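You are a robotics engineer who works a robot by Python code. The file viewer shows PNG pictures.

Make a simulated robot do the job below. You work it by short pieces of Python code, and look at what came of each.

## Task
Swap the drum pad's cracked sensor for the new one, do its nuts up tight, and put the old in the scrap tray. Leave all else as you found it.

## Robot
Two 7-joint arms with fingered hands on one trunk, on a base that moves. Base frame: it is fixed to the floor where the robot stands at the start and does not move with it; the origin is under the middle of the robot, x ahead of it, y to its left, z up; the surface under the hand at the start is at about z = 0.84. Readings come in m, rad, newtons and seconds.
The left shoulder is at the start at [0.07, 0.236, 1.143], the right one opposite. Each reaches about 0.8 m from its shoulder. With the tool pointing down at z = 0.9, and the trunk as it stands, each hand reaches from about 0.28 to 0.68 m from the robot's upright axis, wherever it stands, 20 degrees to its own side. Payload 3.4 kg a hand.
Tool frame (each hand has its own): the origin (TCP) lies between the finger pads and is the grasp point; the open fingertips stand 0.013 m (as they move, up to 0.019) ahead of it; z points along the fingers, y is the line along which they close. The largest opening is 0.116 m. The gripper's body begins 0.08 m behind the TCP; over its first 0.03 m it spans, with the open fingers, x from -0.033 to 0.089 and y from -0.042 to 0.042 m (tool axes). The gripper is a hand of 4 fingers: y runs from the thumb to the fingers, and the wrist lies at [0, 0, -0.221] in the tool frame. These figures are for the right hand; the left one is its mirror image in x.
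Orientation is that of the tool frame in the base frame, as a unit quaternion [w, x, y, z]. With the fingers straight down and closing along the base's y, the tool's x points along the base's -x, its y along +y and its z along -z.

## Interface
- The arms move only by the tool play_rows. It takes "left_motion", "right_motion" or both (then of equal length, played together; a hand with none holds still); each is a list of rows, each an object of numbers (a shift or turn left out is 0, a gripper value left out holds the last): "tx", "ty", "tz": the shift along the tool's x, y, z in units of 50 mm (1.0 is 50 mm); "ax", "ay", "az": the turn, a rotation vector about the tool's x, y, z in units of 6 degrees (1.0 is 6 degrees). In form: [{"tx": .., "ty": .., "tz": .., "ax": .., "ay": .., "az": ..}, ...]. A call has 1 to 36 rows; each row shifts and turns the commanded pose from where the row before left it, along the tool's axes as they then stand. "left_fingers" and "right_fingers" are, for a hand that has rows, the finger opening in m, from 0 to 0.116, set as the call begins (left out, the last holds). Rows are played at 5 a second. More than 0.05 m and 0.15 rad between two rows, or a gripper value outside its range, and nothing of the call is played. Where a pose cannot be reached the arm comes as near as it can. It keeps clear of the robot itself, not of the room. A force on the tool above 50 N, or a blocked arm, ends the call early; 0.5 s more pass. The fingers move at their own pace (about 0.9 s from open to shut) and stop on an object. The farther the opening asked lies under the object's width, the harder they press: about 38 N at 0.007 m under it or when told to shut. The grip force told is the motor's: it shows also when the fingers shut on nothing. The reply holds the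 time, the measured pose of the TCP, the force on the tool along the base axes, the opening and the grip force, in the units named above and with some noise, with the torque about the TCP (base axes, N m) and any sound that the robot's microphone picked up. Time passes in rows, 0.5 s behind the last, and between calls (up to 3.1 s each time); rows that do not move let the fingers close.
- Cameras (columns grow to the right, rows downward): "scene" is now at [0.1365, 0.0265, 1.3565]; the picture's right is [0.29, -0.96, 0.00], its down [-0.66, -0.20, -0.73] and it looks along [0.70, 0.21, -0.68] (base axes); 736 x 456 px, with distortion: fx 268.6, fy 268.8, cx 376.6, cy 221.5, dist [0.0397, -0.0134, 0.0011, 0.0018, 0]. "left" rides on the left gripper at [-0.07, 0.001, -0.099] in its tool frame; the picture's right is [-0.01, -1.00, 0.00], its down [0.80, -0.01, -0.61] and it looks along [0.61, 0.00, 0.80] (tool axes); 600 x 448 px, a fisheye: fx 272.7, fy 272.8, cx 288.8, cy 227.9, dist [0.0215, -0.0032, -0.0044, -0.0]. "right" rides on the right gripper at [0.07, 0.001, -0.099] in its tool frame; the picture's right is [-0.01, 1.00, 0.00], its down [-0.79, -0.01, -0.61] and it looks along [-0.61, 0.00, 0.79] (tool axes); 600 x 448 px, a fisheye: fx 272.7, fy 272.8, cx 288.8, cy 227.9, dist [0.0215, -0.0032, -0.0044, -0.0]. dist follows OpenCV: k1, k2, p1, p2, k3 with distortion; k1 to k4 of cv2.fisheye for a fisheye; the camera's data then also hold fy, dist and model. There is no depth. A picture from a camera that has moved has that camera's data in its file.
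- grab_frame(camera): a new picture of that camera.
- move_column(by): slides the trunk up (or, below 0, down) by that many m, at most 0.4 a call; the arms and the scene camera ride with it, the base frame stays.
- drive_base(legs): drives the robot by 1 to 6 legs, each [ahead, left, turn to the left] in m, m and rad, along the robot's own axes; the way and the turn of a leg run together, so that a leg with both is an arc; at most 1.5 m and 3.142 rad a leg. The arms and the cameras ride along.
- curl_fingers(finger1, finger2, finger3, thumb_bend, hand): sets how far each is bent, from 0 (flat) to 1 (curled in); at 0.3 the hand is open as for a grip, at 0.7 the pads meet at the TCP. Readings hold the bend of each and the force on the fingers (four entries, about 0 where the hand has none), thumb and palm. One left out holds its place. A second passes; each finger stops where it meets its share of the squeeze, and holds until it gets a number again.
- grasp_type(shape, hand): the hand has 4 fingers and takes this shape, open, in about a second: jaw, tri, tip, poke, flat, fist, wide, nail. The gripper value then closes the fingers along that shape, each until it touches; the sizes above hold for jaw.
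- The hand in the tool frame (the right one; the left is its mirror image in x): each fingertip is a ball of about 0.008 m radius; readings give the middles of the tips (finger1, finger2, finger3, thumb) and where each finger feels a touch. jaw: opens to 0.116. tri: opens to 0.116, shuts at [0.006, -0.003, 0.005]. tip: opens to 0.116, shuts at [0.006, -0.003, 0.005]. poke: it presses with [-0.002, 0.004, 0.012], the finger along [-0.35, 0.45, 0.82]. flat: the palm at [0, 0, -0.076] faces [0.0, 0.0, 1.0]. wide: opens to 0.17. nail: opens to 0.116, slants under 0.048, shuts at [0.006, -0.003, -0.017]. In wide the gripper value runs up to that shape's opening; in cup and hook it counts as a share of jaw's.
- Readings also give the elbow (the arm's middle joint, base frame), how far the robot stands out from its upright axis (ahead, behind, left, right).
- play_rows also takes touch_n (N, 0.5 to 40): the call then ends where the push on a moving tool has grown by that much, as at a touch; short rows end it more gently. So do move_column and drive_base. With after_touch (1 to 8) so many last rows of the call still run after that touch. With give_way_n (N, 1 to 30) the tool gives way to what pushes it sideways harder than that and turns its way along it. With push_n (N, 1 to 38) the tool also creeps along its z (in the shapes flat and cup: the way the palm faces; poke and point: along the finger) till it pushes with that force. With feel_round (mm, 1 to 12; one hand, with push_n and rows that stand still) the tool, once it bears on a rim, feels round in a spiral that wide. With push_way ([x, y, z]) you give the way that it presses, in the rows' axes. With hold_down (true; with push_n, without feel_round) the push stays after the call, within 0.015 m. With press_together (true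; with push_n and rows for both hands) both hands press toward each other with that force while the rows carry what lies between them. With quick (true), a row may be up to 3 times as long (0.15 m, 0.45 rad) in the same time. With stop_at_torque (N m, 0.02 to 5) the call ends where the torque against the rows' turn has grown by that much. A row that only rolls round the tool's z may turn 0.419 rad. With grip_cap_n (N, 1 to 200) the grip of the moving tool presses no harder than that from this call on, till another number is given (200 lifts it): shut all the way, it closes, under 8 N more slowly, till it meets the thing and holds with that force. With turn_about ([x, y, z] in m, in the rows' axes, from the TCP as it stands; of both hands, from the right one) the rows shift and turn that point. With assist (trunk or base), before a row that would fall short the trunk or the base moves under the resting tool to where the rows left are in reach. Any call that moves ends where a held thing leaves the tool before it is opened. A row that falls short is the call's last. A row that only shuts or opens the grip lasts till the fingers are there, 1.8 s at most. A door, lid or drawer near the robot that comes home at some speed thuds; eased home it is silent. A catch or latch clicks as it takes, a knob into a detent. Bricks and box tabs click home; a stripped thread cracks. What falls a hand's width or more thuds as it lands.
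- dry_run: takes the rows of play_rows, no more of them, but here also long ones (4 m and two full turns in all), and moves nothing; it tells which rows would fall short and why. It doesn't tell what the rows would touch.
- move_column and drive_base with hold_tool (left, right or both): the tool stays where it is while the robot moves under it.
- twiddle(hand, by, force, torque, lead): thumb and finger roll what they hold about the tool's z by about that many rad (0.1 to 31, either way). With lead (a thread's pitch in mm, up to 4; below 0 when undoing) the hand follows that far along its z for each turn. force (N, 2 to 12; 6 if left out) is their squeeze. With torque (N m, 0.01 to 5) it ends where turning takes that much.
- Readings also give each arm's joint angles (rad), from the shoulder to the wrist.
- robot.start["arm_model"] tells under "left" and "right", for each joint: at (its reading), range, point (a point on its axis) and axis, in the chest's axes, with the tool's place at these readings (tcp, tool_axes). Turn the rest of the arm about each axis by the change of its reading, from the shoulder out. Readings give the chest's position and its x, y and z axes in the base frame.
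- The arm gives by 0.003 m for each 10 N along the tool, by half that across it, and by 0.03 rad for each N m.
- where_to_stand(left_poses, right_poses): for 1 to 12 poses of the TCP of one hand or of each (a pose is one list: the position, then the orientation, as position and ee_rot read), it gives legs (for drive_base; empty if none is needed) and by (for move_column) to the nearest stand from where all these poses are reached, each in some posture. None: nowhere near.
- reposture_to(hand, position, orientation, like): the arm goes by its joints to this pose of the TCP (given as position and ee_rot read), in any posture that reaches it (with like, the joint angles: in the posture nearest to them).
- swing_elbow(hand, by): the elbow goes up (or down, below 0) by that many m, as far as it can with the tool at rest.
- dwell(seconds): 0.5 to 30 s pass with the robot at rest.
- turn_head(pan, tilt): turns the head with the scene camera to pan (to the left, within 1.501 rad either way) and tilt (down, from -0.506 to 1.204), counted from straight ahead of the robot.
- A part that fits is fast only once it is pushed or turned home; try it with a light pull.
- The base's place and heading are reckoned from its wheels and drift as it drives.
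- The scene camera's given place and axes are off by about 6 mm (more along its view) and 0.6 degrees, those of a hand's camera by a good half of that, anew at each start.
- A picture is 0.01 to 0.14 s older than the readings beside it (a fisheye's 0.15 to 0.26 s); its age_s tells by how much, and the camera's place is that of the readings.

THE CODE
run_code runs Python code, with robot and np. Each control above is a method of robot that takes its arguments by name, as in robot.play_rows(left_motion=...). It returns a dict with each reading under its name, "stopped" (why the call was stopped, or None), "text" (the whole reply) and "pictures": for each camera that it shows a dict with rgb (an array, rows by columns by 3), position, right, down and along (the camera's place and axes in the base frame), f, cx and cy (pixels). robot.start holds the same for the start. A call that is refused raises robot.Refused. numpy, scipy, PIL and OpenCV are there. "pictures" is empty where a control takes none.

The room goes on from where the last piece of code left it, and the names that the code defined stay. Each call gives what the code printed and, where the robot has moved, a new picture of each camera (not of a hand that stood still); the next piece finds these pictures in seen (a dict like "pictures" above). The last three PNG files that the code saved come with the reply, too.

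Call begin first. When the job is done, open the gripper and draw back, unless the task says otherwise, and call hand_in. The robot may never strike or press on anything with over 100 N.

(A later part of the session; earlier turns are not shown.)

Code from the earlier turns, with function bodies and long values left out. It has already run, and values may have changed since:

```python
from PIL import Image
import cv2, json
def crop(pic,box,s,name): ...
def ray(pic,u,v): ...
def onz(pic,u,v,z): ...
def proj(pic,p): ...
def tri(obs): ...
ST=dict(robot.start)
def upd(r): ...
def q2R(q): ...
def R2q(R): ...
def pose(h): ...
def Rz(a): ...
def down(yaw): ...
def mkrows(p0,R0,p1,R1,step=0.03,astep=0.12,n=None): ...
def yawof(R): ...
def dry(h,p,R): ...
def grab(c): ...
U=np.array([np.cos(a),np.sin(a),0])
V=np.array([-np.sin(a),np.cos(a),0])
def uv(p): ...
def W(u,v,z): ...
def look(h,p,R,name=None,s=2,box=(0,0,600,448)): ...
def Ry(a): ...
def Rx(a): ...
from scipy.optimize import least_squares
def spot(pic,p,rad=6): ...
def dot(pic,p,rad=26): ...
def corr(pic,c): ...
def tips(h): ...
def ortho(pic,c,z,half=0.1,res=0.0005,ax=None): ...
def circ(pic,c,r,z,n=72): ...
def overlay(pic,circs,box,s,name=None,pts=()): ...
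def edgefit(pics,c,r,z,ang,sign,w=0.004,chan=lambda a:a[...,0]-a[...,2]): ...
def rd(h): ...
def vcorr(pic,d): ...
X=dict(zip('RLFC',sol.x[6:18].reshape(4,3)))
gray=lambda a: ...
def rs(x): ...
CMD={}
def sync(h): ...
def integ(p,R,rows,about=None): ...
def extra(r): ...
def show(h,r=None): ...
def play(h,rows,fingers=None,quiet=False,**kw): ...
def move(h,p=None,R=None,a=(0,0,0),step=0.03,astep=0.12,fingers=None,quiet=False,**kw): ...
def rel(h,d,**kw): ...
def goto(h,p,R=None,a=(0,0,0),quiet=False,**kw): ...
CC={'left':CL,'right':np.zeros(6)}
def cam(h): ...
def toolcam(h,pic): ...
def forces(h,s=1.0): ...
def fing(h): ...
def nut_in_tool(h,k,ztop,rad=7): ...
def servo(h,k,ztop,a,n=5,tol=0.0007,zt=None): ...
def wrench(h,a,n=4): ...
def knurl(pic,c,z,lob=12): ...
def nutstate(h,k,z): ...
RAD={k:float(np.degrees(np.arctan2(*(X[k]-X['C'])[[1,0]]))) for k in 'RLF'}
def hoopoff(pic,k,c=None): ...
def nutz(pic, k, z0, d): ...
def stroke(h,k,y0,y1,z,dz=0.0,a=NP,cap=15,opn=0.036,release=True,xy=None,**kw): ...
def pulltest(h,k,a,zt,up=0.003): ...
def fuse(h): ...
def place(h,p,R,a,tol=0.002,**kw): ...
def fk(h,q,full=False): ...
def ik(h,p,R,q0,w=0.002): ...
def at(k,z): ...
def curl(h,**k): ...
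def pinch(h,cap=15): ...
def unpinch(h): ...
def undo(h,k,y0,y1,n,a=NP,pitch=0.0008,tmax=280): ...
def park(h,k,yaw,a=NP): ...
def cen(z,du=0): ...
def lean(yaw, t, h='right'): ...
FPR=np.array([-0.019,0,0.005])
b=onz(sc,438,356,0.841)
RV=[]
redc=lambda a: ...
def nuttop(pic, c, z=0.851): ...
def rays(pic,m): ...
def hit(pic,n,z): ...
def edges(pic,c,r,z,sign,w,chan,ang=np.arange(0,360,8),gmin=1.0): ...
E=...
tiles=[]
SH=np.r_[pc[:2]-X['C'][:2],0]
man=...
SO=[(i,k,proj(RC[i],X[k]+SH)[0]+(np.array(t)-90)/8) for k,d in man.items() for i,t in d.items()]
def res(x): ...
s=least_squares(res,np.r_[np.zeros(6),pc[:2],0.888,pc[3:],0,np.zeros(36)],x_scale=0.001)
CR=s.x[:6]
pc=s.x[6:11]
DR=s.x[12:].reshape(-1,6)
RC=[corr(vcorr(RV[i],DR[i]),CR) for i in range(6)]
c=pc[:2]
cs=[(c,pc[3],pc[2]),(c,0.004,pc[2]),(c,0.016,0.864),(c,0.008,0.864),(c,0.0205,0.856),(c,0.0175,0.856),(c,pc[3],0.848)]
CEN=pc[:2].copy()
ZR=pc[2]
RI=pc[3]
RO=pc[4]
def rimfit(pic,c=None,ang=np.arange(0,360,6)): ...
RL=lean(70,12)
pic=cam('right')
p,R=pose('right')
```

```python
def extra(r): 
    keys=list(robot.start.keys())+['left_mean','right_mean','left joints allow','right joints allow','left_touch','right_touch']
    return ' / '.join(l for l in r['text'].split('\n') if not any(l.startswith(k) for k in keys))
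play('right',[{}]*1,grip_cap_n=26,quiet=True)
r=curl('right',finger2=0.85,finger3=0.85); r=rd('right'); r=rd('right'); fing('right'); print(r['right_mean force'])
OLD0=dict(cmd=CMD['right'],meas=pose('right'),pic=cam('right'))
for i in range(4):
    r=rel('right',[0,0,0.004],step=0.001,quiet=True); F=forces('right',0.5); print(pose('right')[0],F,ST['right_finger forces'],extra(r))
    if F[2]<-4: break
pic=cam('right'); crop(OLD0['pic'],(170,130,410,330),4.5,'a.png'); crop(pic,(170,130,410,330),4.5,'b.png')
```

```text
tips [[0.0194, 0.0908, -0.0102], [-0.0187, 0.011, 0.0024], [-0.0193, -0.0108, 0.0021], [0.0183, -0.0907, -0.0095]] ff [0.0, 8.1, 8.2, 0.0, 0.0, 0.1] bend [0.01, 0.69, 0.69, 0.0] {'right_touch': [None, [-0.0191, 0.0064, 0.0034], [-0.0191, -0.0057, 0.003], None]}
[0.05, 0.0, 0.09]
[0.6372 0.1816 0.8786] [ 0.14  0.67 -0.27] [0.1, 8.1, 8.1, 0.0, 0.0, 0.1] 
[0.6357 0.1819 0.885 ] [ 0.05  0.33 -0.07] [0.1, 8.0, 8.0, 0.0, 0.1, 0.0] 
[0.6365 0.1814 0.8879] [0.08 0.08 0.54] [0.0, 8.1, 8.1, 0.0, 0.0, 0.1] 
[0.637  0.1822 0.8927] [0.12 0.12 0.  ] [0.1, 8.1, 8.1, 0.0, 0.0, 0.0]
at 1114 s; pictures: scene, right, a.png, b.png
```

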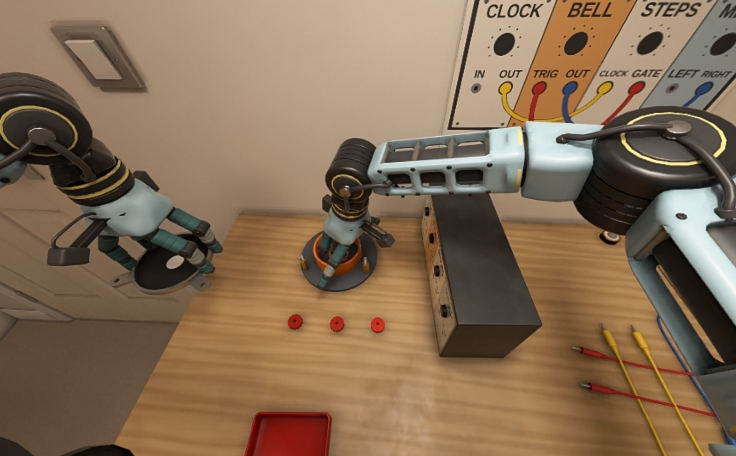

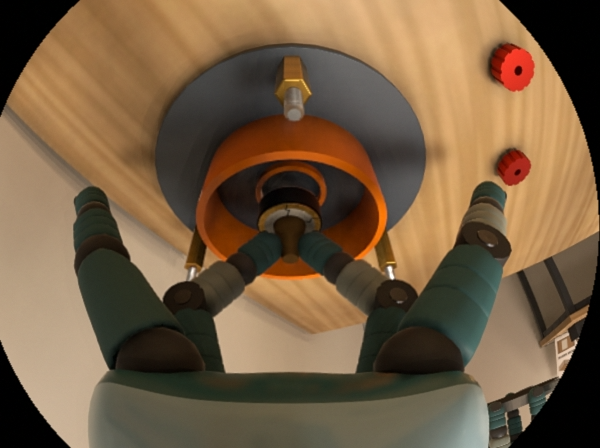

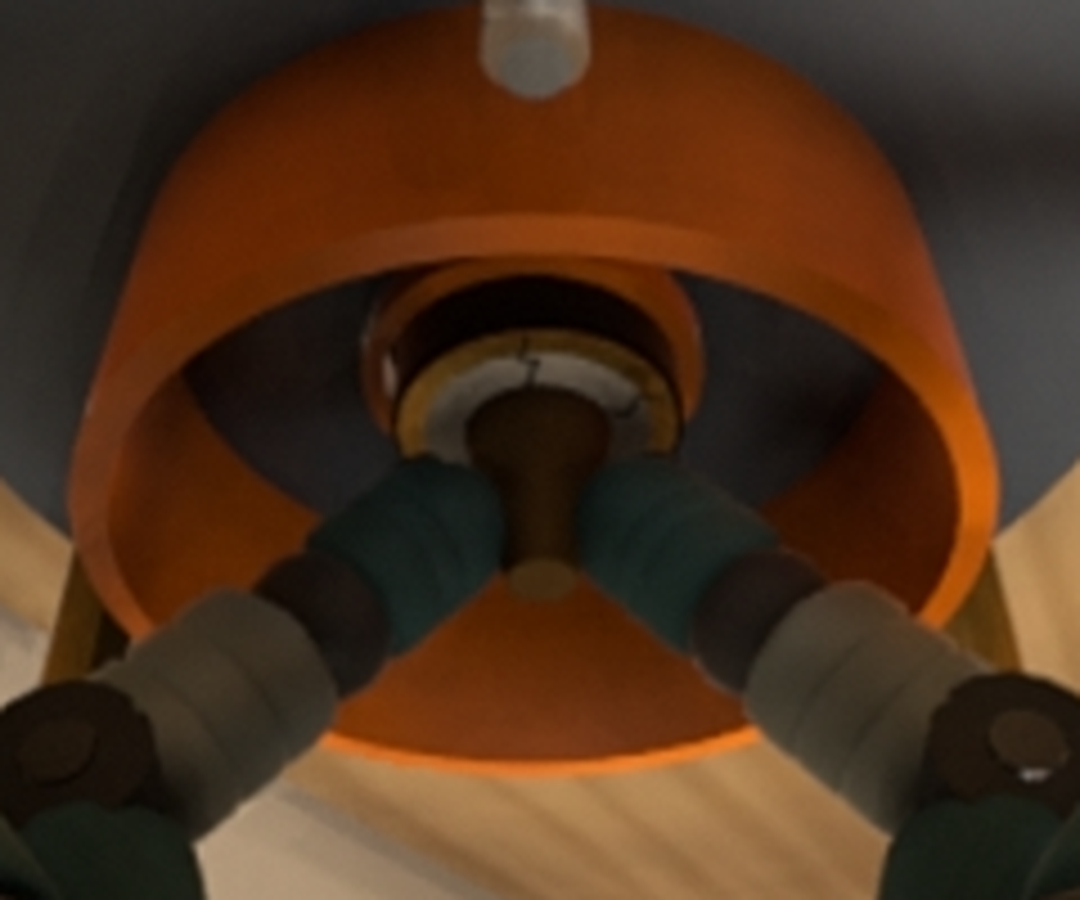

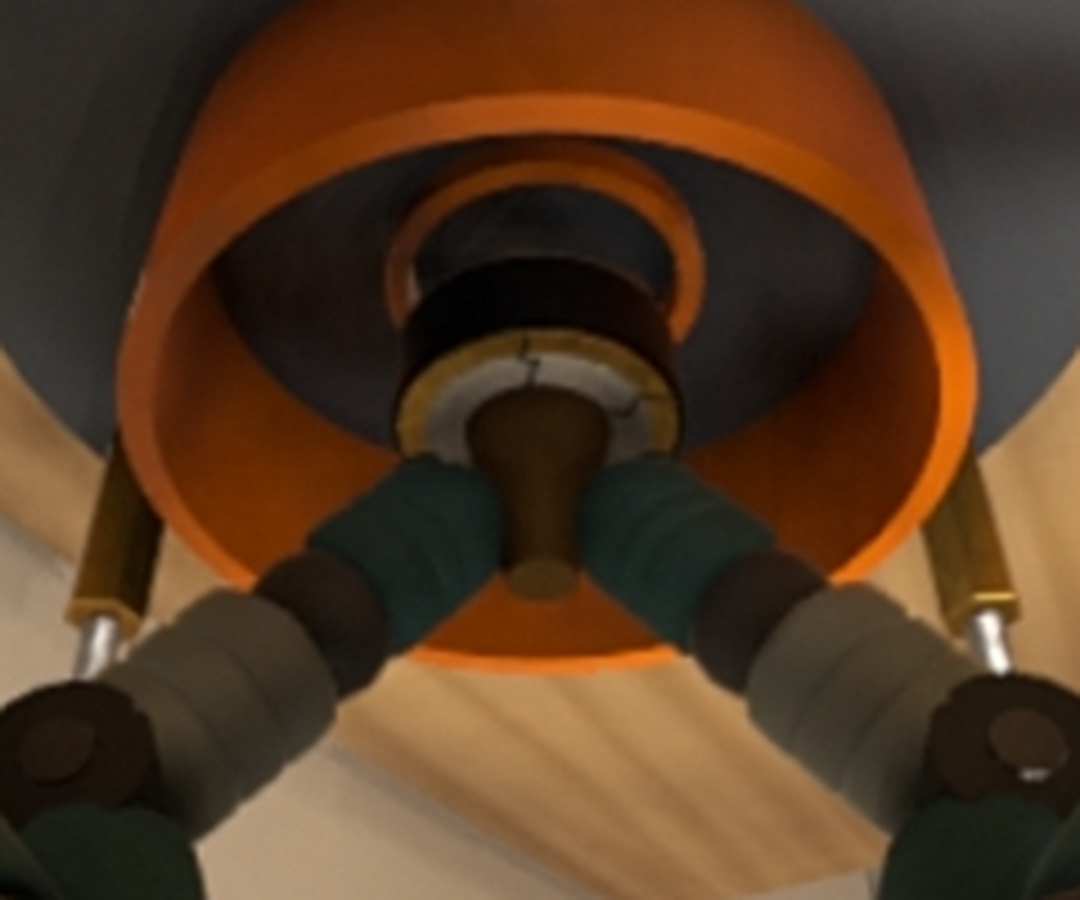

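```python
goto('right',cen(0.95),RL,a=FPR,step=0.01); SEAT=[cam('right')]
goto('right',cen(1.07,-0.02),RL,a=FPR,step=0.02)
OLDP=W(0.66,-0.36,0.841)
goto('right',OLDP+[0,0,0.23],RL,a=FPR,step=0.02)
goto('right',OLDP+[0,0,0.10],RL,a=FPR,step=0.02); pic=cam('right')
overlay(pic,[(OLDP,0.0165,0.841)],np.array([0,0,600,448]),2,'a.png'); crop(SEAT[0],(190,80,400,280),5,'b.png')
```

```text
at [0.6424 0.1991 0.9509] err [-0.1 -1.1  0.9] right t=1118.2 p=[0.6357 0.1806 0.9518] yaw=70.1 z=[0.073 0.197] F=[0.2, -0.6, -0.4] T=[0.01, 0.0, -0.03] open=0.1666 g=7.8
at [0.622  0.1958 1.0705] err [-0.9 -0.7  0.5] right t=1120.8 p=[0.6153 0.1773 1.0714] yaw=70.1 z=[0.073 0.197] F=[0.2, 0.8, 0.2] T=[-0.01, 0.04, -0.02] open=0.1666 g=8.6
at [ 0.7144 -0.2345  1.0715] err [-0.6 -2.1  0.5] right t=1128.7 p=[ 0.7077 -0.253   1.0724] yaw=70.1 z=[0.075 0.198] F=[0.0, -0.3, 0.2] T=[-0.01, -0.01, -0.03] open=0.1666 g=7.3
at [ 0.7143 -0.2313  0.9413] err [-0.7  1.1  0.3] right t=1131.3 p=[ 0.7076 -0.2498  0.9422] yaw=70.1 z=[0.075 0.198] F=[0.0, -0.3, -0.8] T=[0.0, 0.01, 0.02] open=0.1666 g=6.7
at 1131 s; pictures: scene, right, a.png, b.png
```

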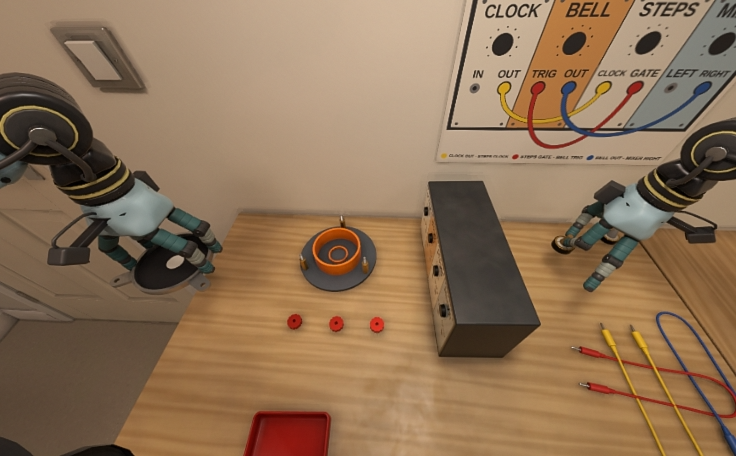

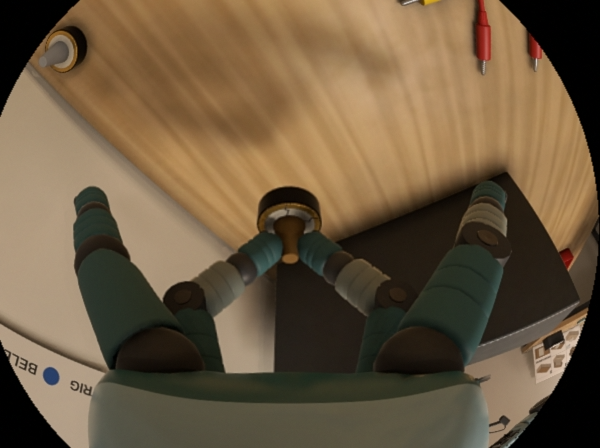

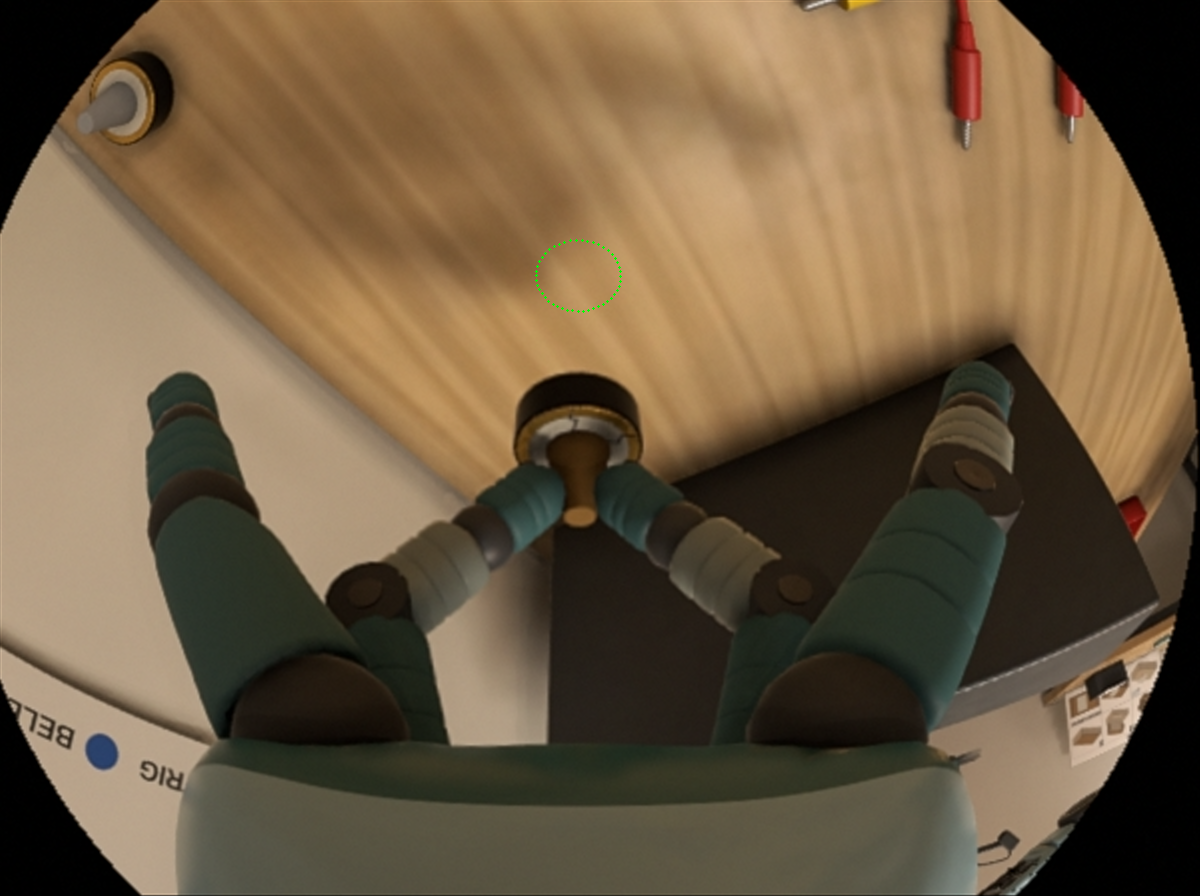

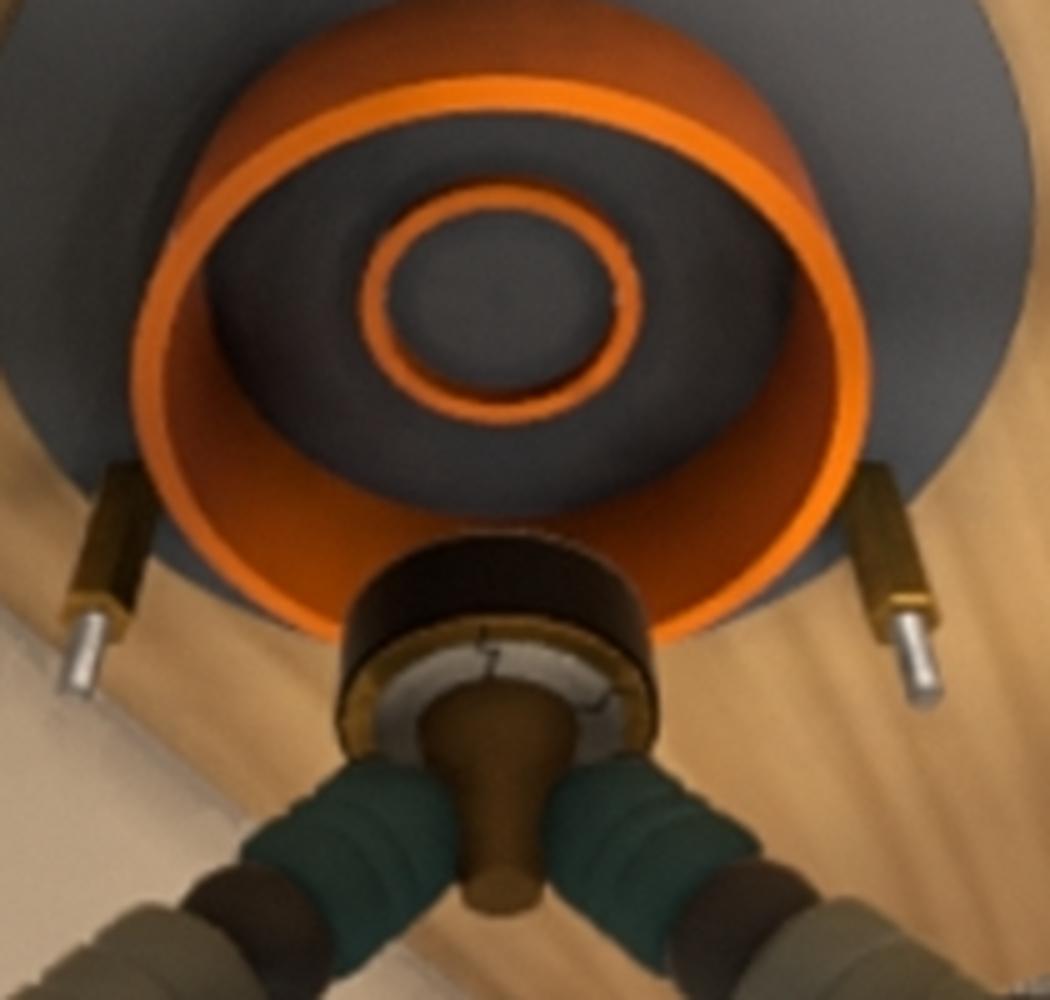

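```python
goto('right',OLDP+[0,0,0.038],RL,a=FPR,step=0.012)
r=move('right',OLDP+[0,0,0.020],a=FPR,step=0.001,touch_n=1.5); print(forces('right')); p,R=pose('right'); print('pinch height',(p+R@FPR)[2]-0.841)
curl('right',finger2=0.59,finger3=0.59); rd('right'); fing('right')
rel('right',[0,0,0.02],step=0.004,quiet=True); rel('right',[0,0,0.05],quiet=True); rd('right'); OV=[cam('right')]
NEW0=W(0.758,-0.54,0.841); RN=lean(10.6,14)
goto('right',NEW0-0.09*U+[0,0,0.11],RN,a=FPR); NV=[cam('right')]; print(ST['stands out'])
goto('right',NEW0-0.03*U+[0,0,0.11],RN,a=FPR); NV.append(cam('right')); print(ST['stands out'],ST['right_joint angles'])
overlay(NV[0],[],np.array([200,140,400,320]),5,'a.png');overlay(NV[1],[],np.array([200,80,400,260]),5,'b.png'); overlay(OV[0],[(OLDP,0.0165,0.841)],np.array([200,80,400,260]),5,'c.png');
```

```text
at [ 0.7134 -0.2336  0.8797] err [-1.6 -1.2  0.7] right t=1135.2 p=[ 0.7067 -0.2521  0.8806] yaw=70.1 z=[0.075 0.198] F=[0.3, -0.2, 0.2] T=[0.0, 0.0, -0.01] open=0.1666 g=7.3
right t=1139.4 p=[ 0.7079 -0.2517  0.8653] yaw=70.1 z=[0.075 0.198] F=[-0.2, 1.3, 0.2] T=[0.0, 0.01, -0.02] open=0.1666 g=7.7
[ 0.37 -0.01 -0.08]
pinch height 0.02353741461087755
   tips [[0.0194, 0.0908, -0.0102], [-0.0188, 0.0242, 0.0053], [-0.0191, -0.024, 0.0046], [0.0183, -0.0907, -0.0095]] ff [0.0, 0.0, 0.1, 0.1, 0.0, 0.1] bend [0.01, 0.59, 0.59, 0.0] {'right_touch': [None, [-0.0189, 0.0055, 0.002], [-0.0182, -0.0057, 0.0034], None]}
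at [ 0.7553 -0.4085  0.9509] err [-0.6 -0.6 -0.1] right t=1150.3 p=[ 0.736  -0.4121  0.9512] yaw=10.6 z=[0.235 0.046] F=[-1.1, 0.0, -0.7] T=[-0.01, 0.01, 0.01] open=0.1666 g=0.0
[0.472, 0.263, 0.572, 0.613]
at [ 0.814  -0.3969  0.9498] err [-0.9 -0.  -1.2] right t=1153.6 p=[ 0.7947 -0.4005  0.9501] yaw=10.6 z=[0.235 0.046] F=[0.5, 0.7, 0.1] T=[0.0, -0.02, 0.01] open=0.1666 g=0.1
[0.532, 0.263, 0.573, 0.613] [1.625, 1.408, -1.578, 1.473, -1.583, 1.374, 1.637]
at 1154 s; pictures: scene, right, a.png, b.png, c.png
```

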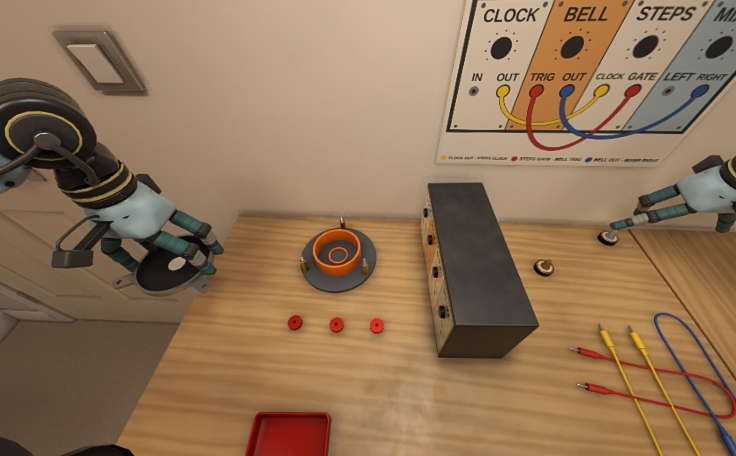

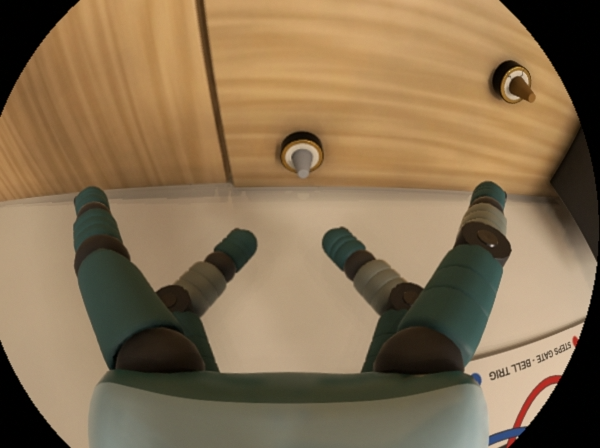

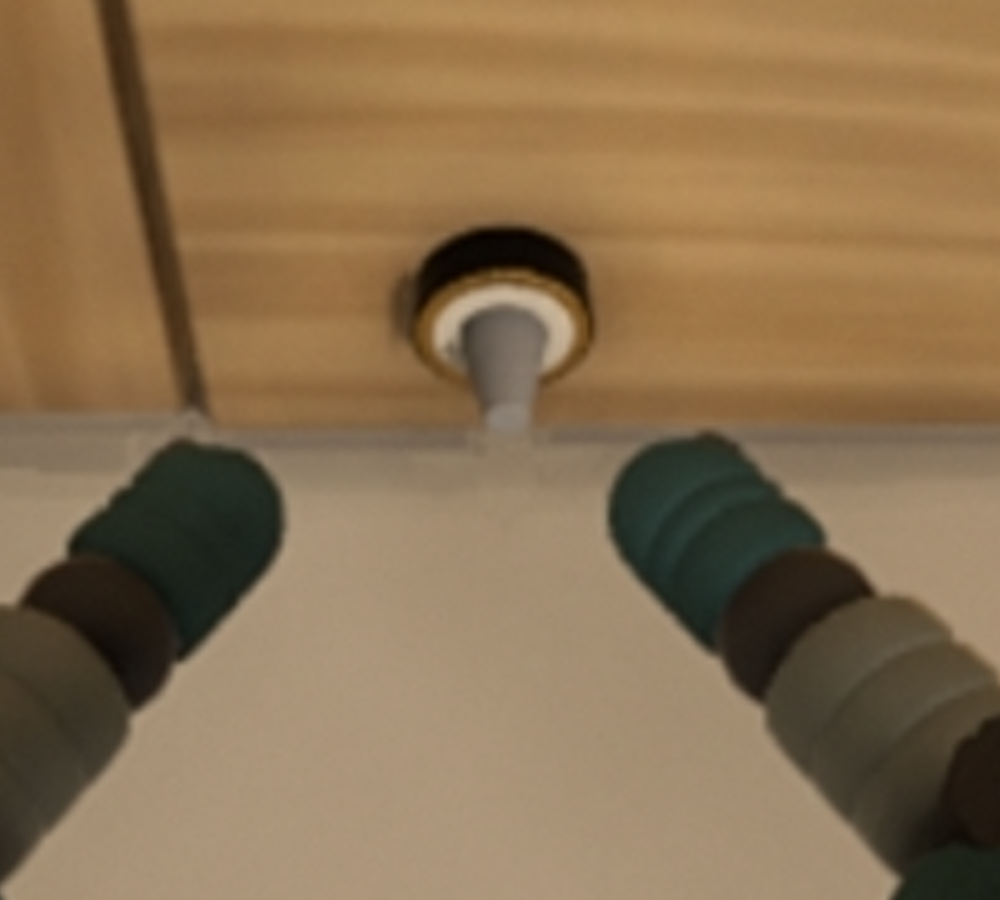

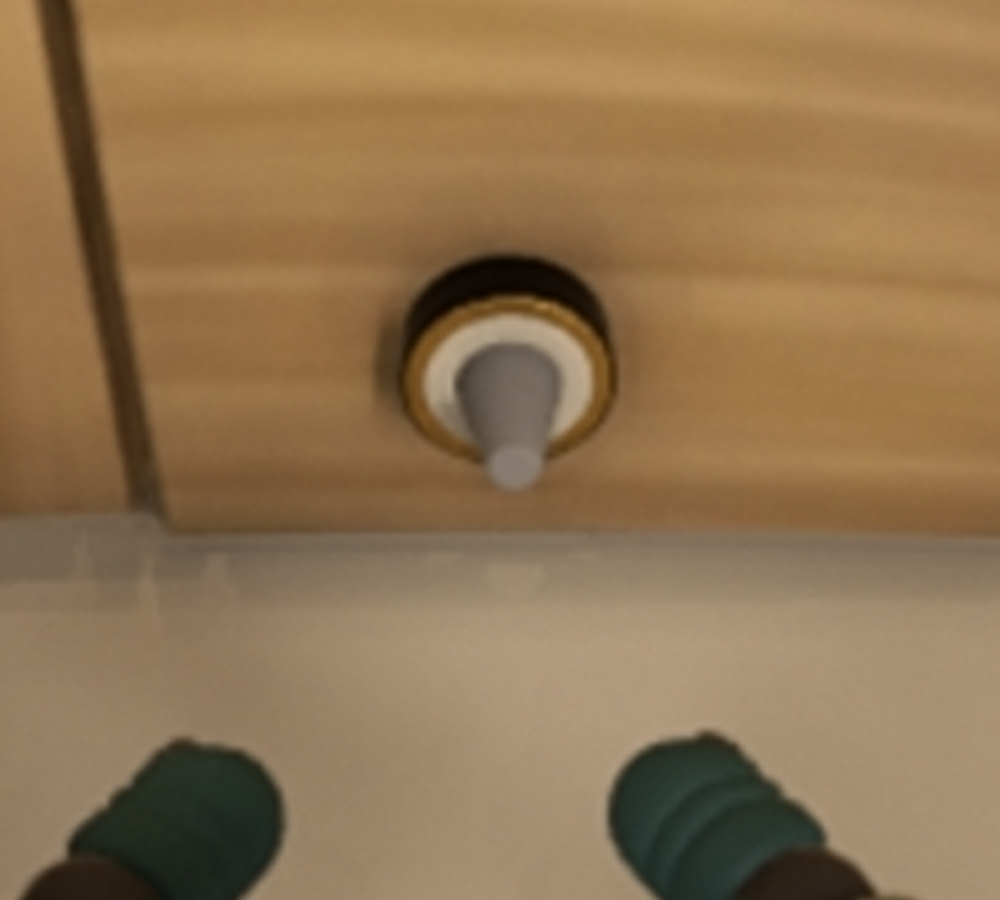

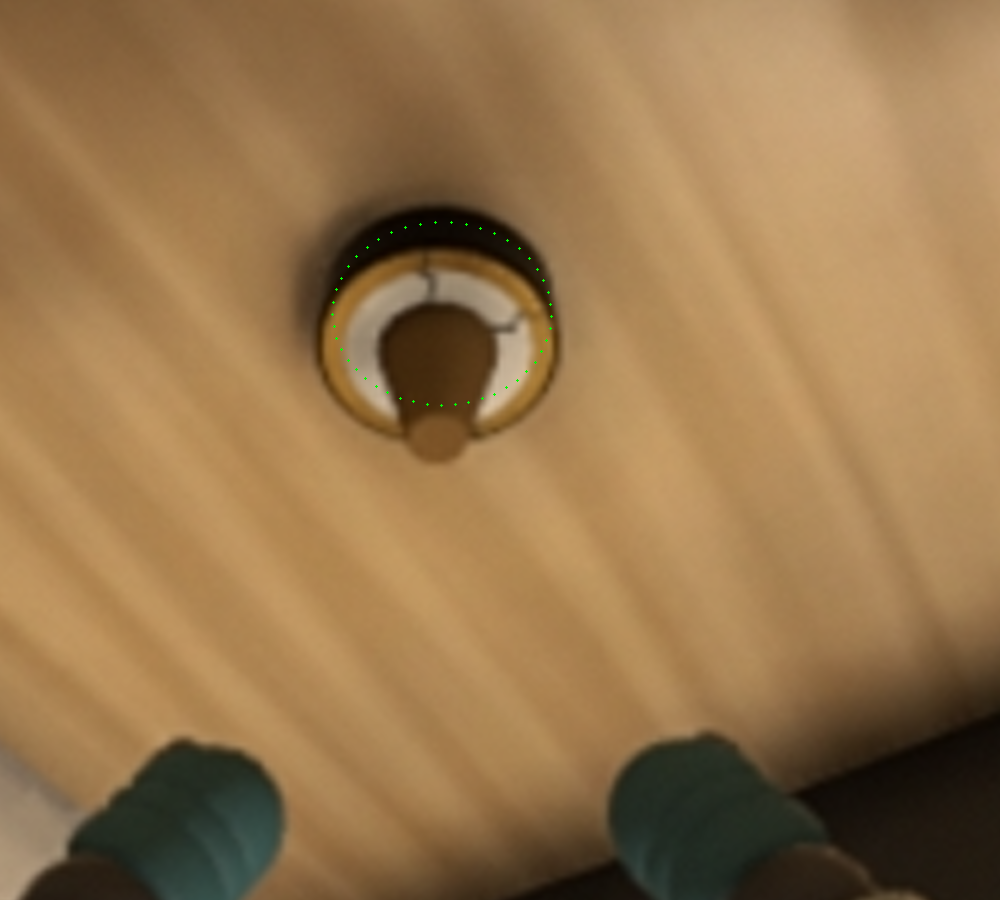

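```python
p,e=tri([(NV[0],200+508/5,140+418/5),(NV[1],200+516/5,80+467/5)]); print(p,uv(p),e)
NEW=onz(NV[1],200+516/5,80+467/5,0.8765); print(NEW,uv(NEW),uv(onz(NV[1],200+510/5,80+380/5,0.854)),uv(onz(NV[1],300,80+535/5,0.841)))
OLDP=onz(OV[0],200+437/5,80+439/5,0.8765); print(uv(OLDP))
RN=lean(10.6,12)
goto('right',[NEW[0],NEW[1],0.90],RN,a=FPR,touch_n=4); print(ST['stands out']); NV.append(cam('right'))
overlay(NV[2],[(NEW,0.004,0.8765),(NEW,0.0168,0.854),(NEW,0.0172,0.841)],np.array([200,120,400,300]),5,'a.png');
```

```text
[ 0.83067357 -0.38204938  0.87376852] [ 0.746 -0.528  0.874] [0.0004, 0.0004]
[ 0.8284836  -0.38303019  0.8765    ] [ 0.744 -0.529  0.876] [ 0.744 -0.529  0.854] [ 0.791 -0.529  0.841]
[ 0.658 -0.363  0.876]
at [ 0.8284 -0.3842  0.8985] err [-0.1 -1.2 -1.5] right t=1158.3 p=[ 0.8091 -0.3878  0.8995] yaw=10.5 z=[0.203 0.033] F=[1.0, 0.8, -0.4] T=[0.04, 0.03, -0.01] open=0.1666 g=0.1
[0.548, 0.263, 0.573, 0.602]
at 1158 s; pictures: scene, right, a.png
```

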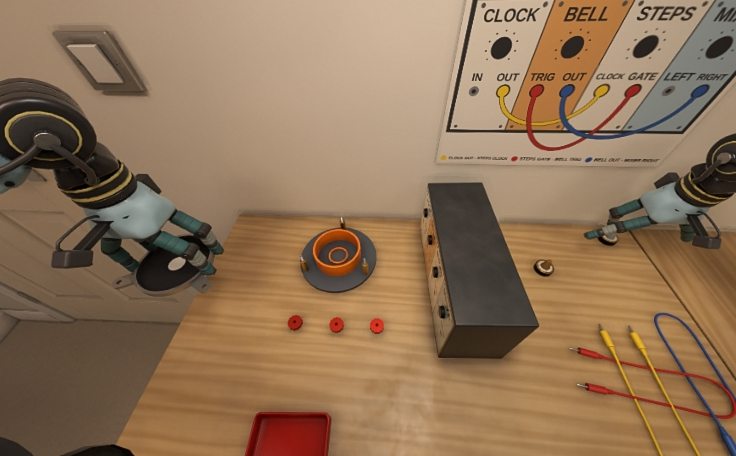

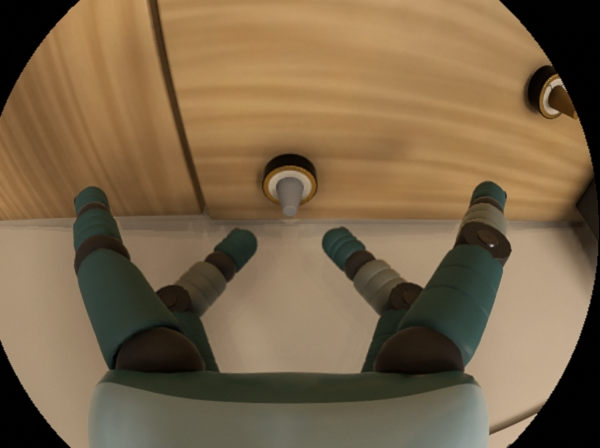

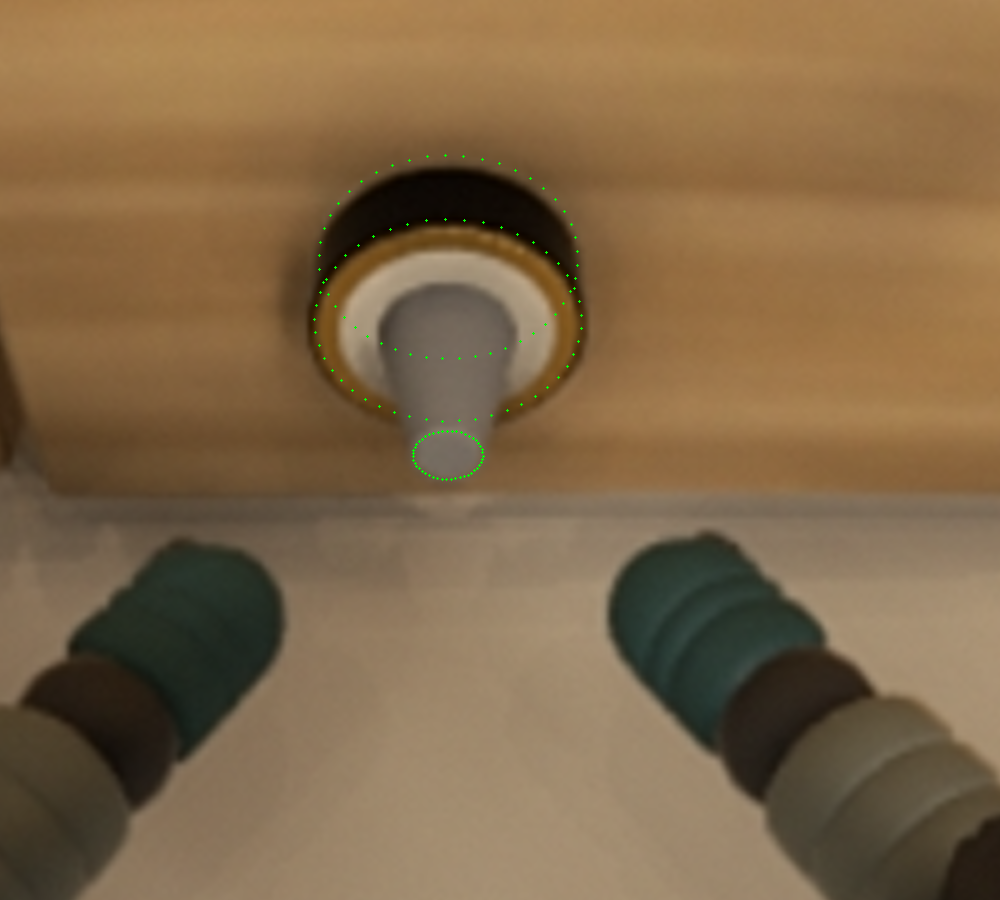

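```python
NEW=NEW+0.0005*U
goto('right',[NEW[0],NEW[1],0.878],RN,a=FPR,step=0.008,quiet=True)
print(place('right',np.array([NEW[0],NEW[1],0.8652]),RN,FPR,tol=0.0013)); pre=cam('right')
r=curl('right',finger2=0.85,finger3=0.85); r=rd('right'); r=rd('right'); fing('right'); print(r['right_mean force'])
NEWG=dict(cmd=CMD['right'],meas=pose('right'),pic=cam('right'))
r=rel('right',[0,0,0.012],step=0.002); r=rel('right',-0.01*U+[0,0,0.04],step=0.01); rd('right'); fing('right')
pic=cam('right')
def cr(pic,box,s): return overlay(pic,[],np.array(box),s)
Image.fromarray(np.vstack([np.hstack([cr(q,(240,170,340,280),5) for q in (pre,NEWG['pic'])]),np.hstack([cr(q,(240,170,340,280),5) for q in (pic,SEAT[0])])])).save('a.png')
```

```text
(array([ 2.07238918e-05,  4.00687523e-04, -3.90500871e-04]), array([-0.14,  0.04,  0.04]))
   tips [[0.0194, 0.0908, -0.0102], [-0.0183, 0.0102, 0.0012], [-0.0193, -0.0105, 0.0011], [0.0183, -0.0907, -0.0095]] ff [0.0, 7.7, 7.7, 0.0, 0.1, 0.1] bend [0.01, 0.7, 0.7, 0.0] {'right_touch': [None, [-0.0204, 0.0054, 0.0023], [-0.0194, -0.0054, 0.0026], None]}
[0.2, 0.21, -0.19]
right t=1171.4 p=[ 0.8108 -0.3876  0.8805] yaw=10.5 z=[0.203 0.033] F=[-0.8, 0.1, -0.4] T=[0.0, -0.02, 0.03] open=0.1666 g=7.4
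right t=1173.1 p=[ 0.8009 -0.3883  0.919 ] yaw=10.5 z=[0.203 0.033] F=[0.4, -0.8, 0.2] T=[0.0, 0.03, 0.01] open=0.1666 g=7.4
   tips [[0.0194, 0.0908, -0.0102], [-0.0183, 0.0102, 0.0012], [-0.0193, -0.0105, 0.0011], [0.0183, -0.0907, -0.0095]] ff [0.0, 7.5, 7.5, 0.0, 0.0, 0.0] bend [0.01, 0.7, 0.7, 0.0] {'right_touch': [None, [-0.0202, 0.0051, 0.0033], [-0.0199, -0.0051, 0.003], None]}
at 1174 s; pictures: scene, right, a.png
```

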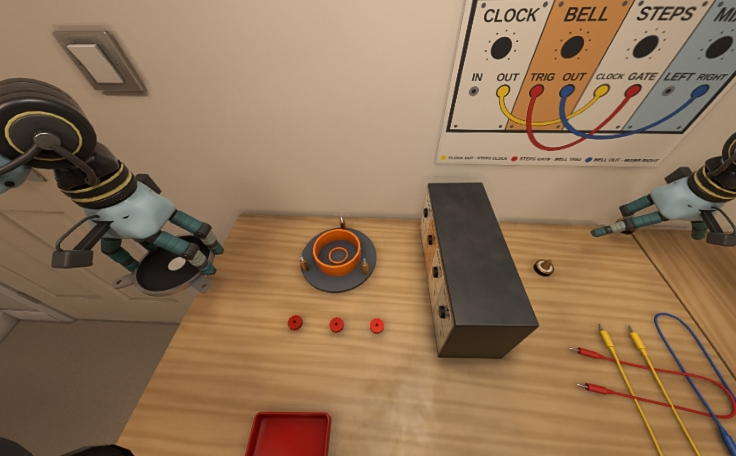

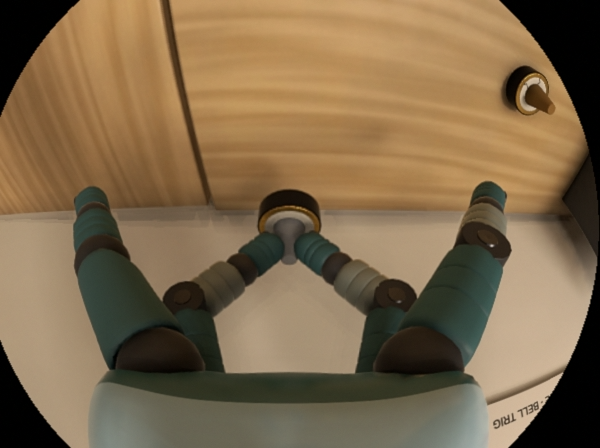

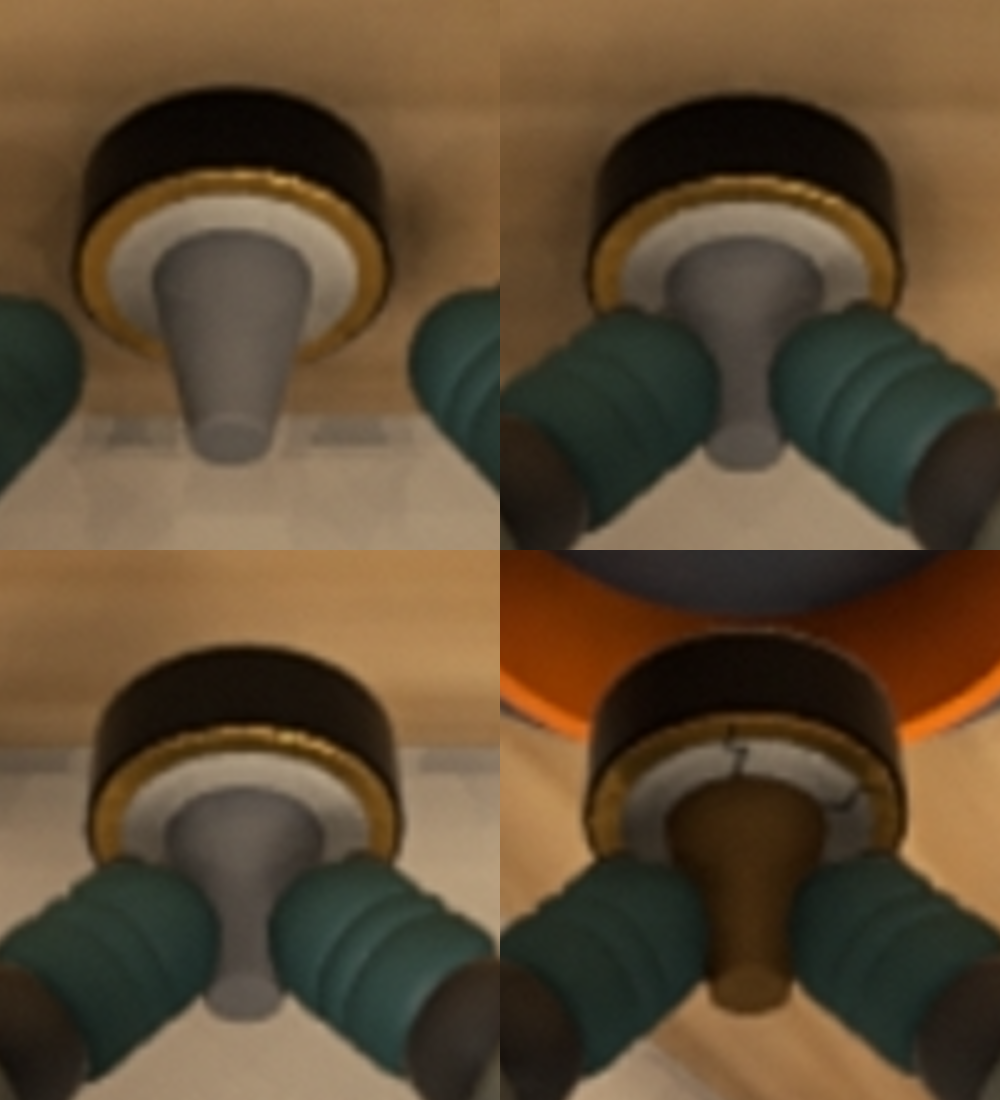

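```python
goto('right',W(0.66,-0.45,1.07),lean(40,12),a=FPR,step=0.02,quiet=True)
goto('right',W(0.64,-0.2,1.07),RL,a=FPR,step=0.02,quiet=True)
goto('right',cen(1.07,-0.02),RL,a=FPR,step=0.02)
AS=np.array([-0.020,0,0.005])
goto('right',cen(0.94),RL,a=AS,step=0.015); SEAT.append(cam('right')); print(rimfit(SEAT[-1])-CEN)
goto('right',cen(0.90),RL,a=AS,step=0.008); SEAT.append(cam('right')); print(rimfit(SEAT[-1])-CEN)
# fit the seat ring relative to the rim
Eo=[];Ei=[]
for q in SEAT[:2]:
    c=rimfit(q); Ei.append((q,c,rays(q,edges(q,c,0.018,0.854,1,0.003,redc,np.arange(0,360,10),2.0)))); Eo.append((q,c,rays(q,edges(q,c,0.0215,0.854,-1,0.003,redc,np.arange(0,360,10),2.0))))
s=least_squares(lambda x:np.concatenate([np.linalg.norm(hit(q,n,x[0])[:,:2]-c,axis=1)-x[1] for q,c,n in Ei]+[np.linalg.norm(hit(q,n,x[0])[:,:2]-c,axis=1)-x[2] for q,c,n in Eo]),[0.854,0.018,0.0215],loss='cauchy',f_scale=0.0003,x_scale=0.001); print('ring z, ri, ro',s.x)
RING=s.x
p,R=pose('right'); b=p+R@AS
overlay(SEAT[-1],[(rimfit(SEAT[-1]),RING[1],RING[0]),(b,0.017,b[2]-0.0235),(b,0.017,b[2]-0.011)],np.array([220,130,360,280]),7,'a.png');
```

```text
right t=1176.0 p=[ 0.7343 -0.3448  1.0382] yaw=34.0 z=[0.173 0.115] F=[0.6, 0.4, -0.2] T=[0.01, 0.05, 0.01] open=0.1666 g=0.0 | heard: thud
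Traceback (most recent call last):
  File "code56", line 2, in <module>
    goto('right',W(0.66,-0.45,1.07),lean(40,12),a=FPR,step=0.02,quiet=True)
    ~~~~^^^^^^^^^^^^^^^^^^^^^^^^^^^^^^^^^^^^^^^^^^^^^^^^^^^^^^^^^^^^^^^^^^^
  File "code18", line 46, in goto
    if r.get('stopped') or 'short' in r['text']: raise RuntimeError('goto stopped')
                                                 ^^^^^^^^^^^^^^^^^^^^^^^^^^^^^^^^^^
RuntimeError: goto stopped
at 1176 s; pictures: scene, right
```

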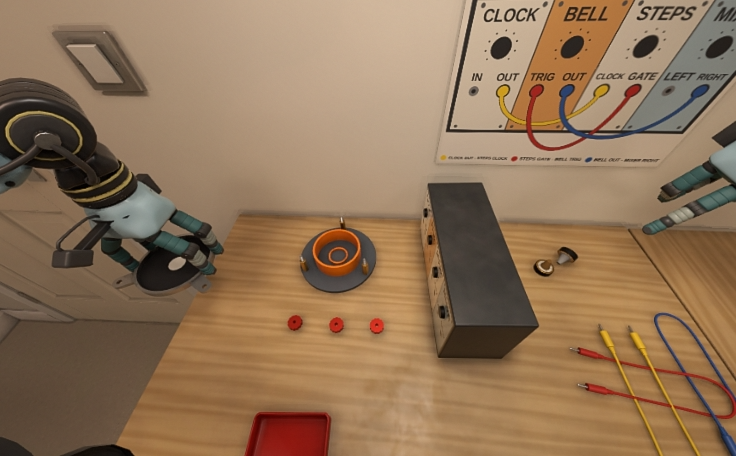

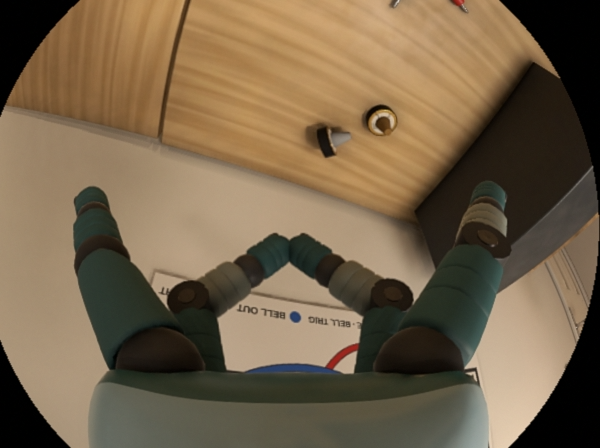

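```python
print(ST['text'][-300:])
r=upd(robot.dwell(seconds=2)); sync('right'); pic=cam('right'); q=onz(pic,331,141,0.857); print(uv(q))
upd(robot.grasp_type(shape='jaw',hand='right'))
FV=[]
goto('right',[q[0],q[1],0.94]-0.025*U,down(40)); FV.append(cam('right'))
goto('right',[q[0],q[1],0.93]-0.03*U+0.0*V,lean(10,15)); FV.append(cam('right'))
for i,f in enumerate(FV):
    c=proj(f,q)[0]; overlay(f,[],np.array([c[0]-70,c[1]-60,c[0]+110,c[1]+60]).round(),6,'ab'[i]+'.png'); print(np.array([c[0]-70,c[1]-60]).round())
```

```text
3, 0.263, 0.573, 0.563]
chest position: [0.2092, 0.0075, 1.1485]
chest axes: [[0.9827, 0.1851, -0.002], [-0.1851, 0.9827, 0.0003], [0.002, 0.0001, 1.0]]
head pan, tilt: [0.051, 0.852]
heard: thud
stopped in row 10 (right hand): the held thing left the tool; the commanded pose is now the measured one
[ 0.704 -0.403  0.857]
at [ 0.742  -0.2722  0.9393] err [ 0.5 -0.9 -0.7] right t=1183.2 p=[ 0.742  -0.2722  0.9393] yaw=40.5 z=[-0.001 -0.003] F=[-0.9, 0.7, -0.2] T=[0.0, 0.0, 0.0] open=0.116 g=0.1
at [ 0.7375 -0.2721  0.9316] err [0.9 0.1 1.6] right t=1187.0 p=[ 0.7375 -0.2721  0.9316] yaw=10.2 z=[0.259 0.045] F=[0.3, 0.1, -0.9] T=[0.0, 0.0, -0.01] open=0.116 g=0.1
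[204. 120.]
[219. 103.]
at 1187 s; pictures: scene, right, a.png, b.png
```

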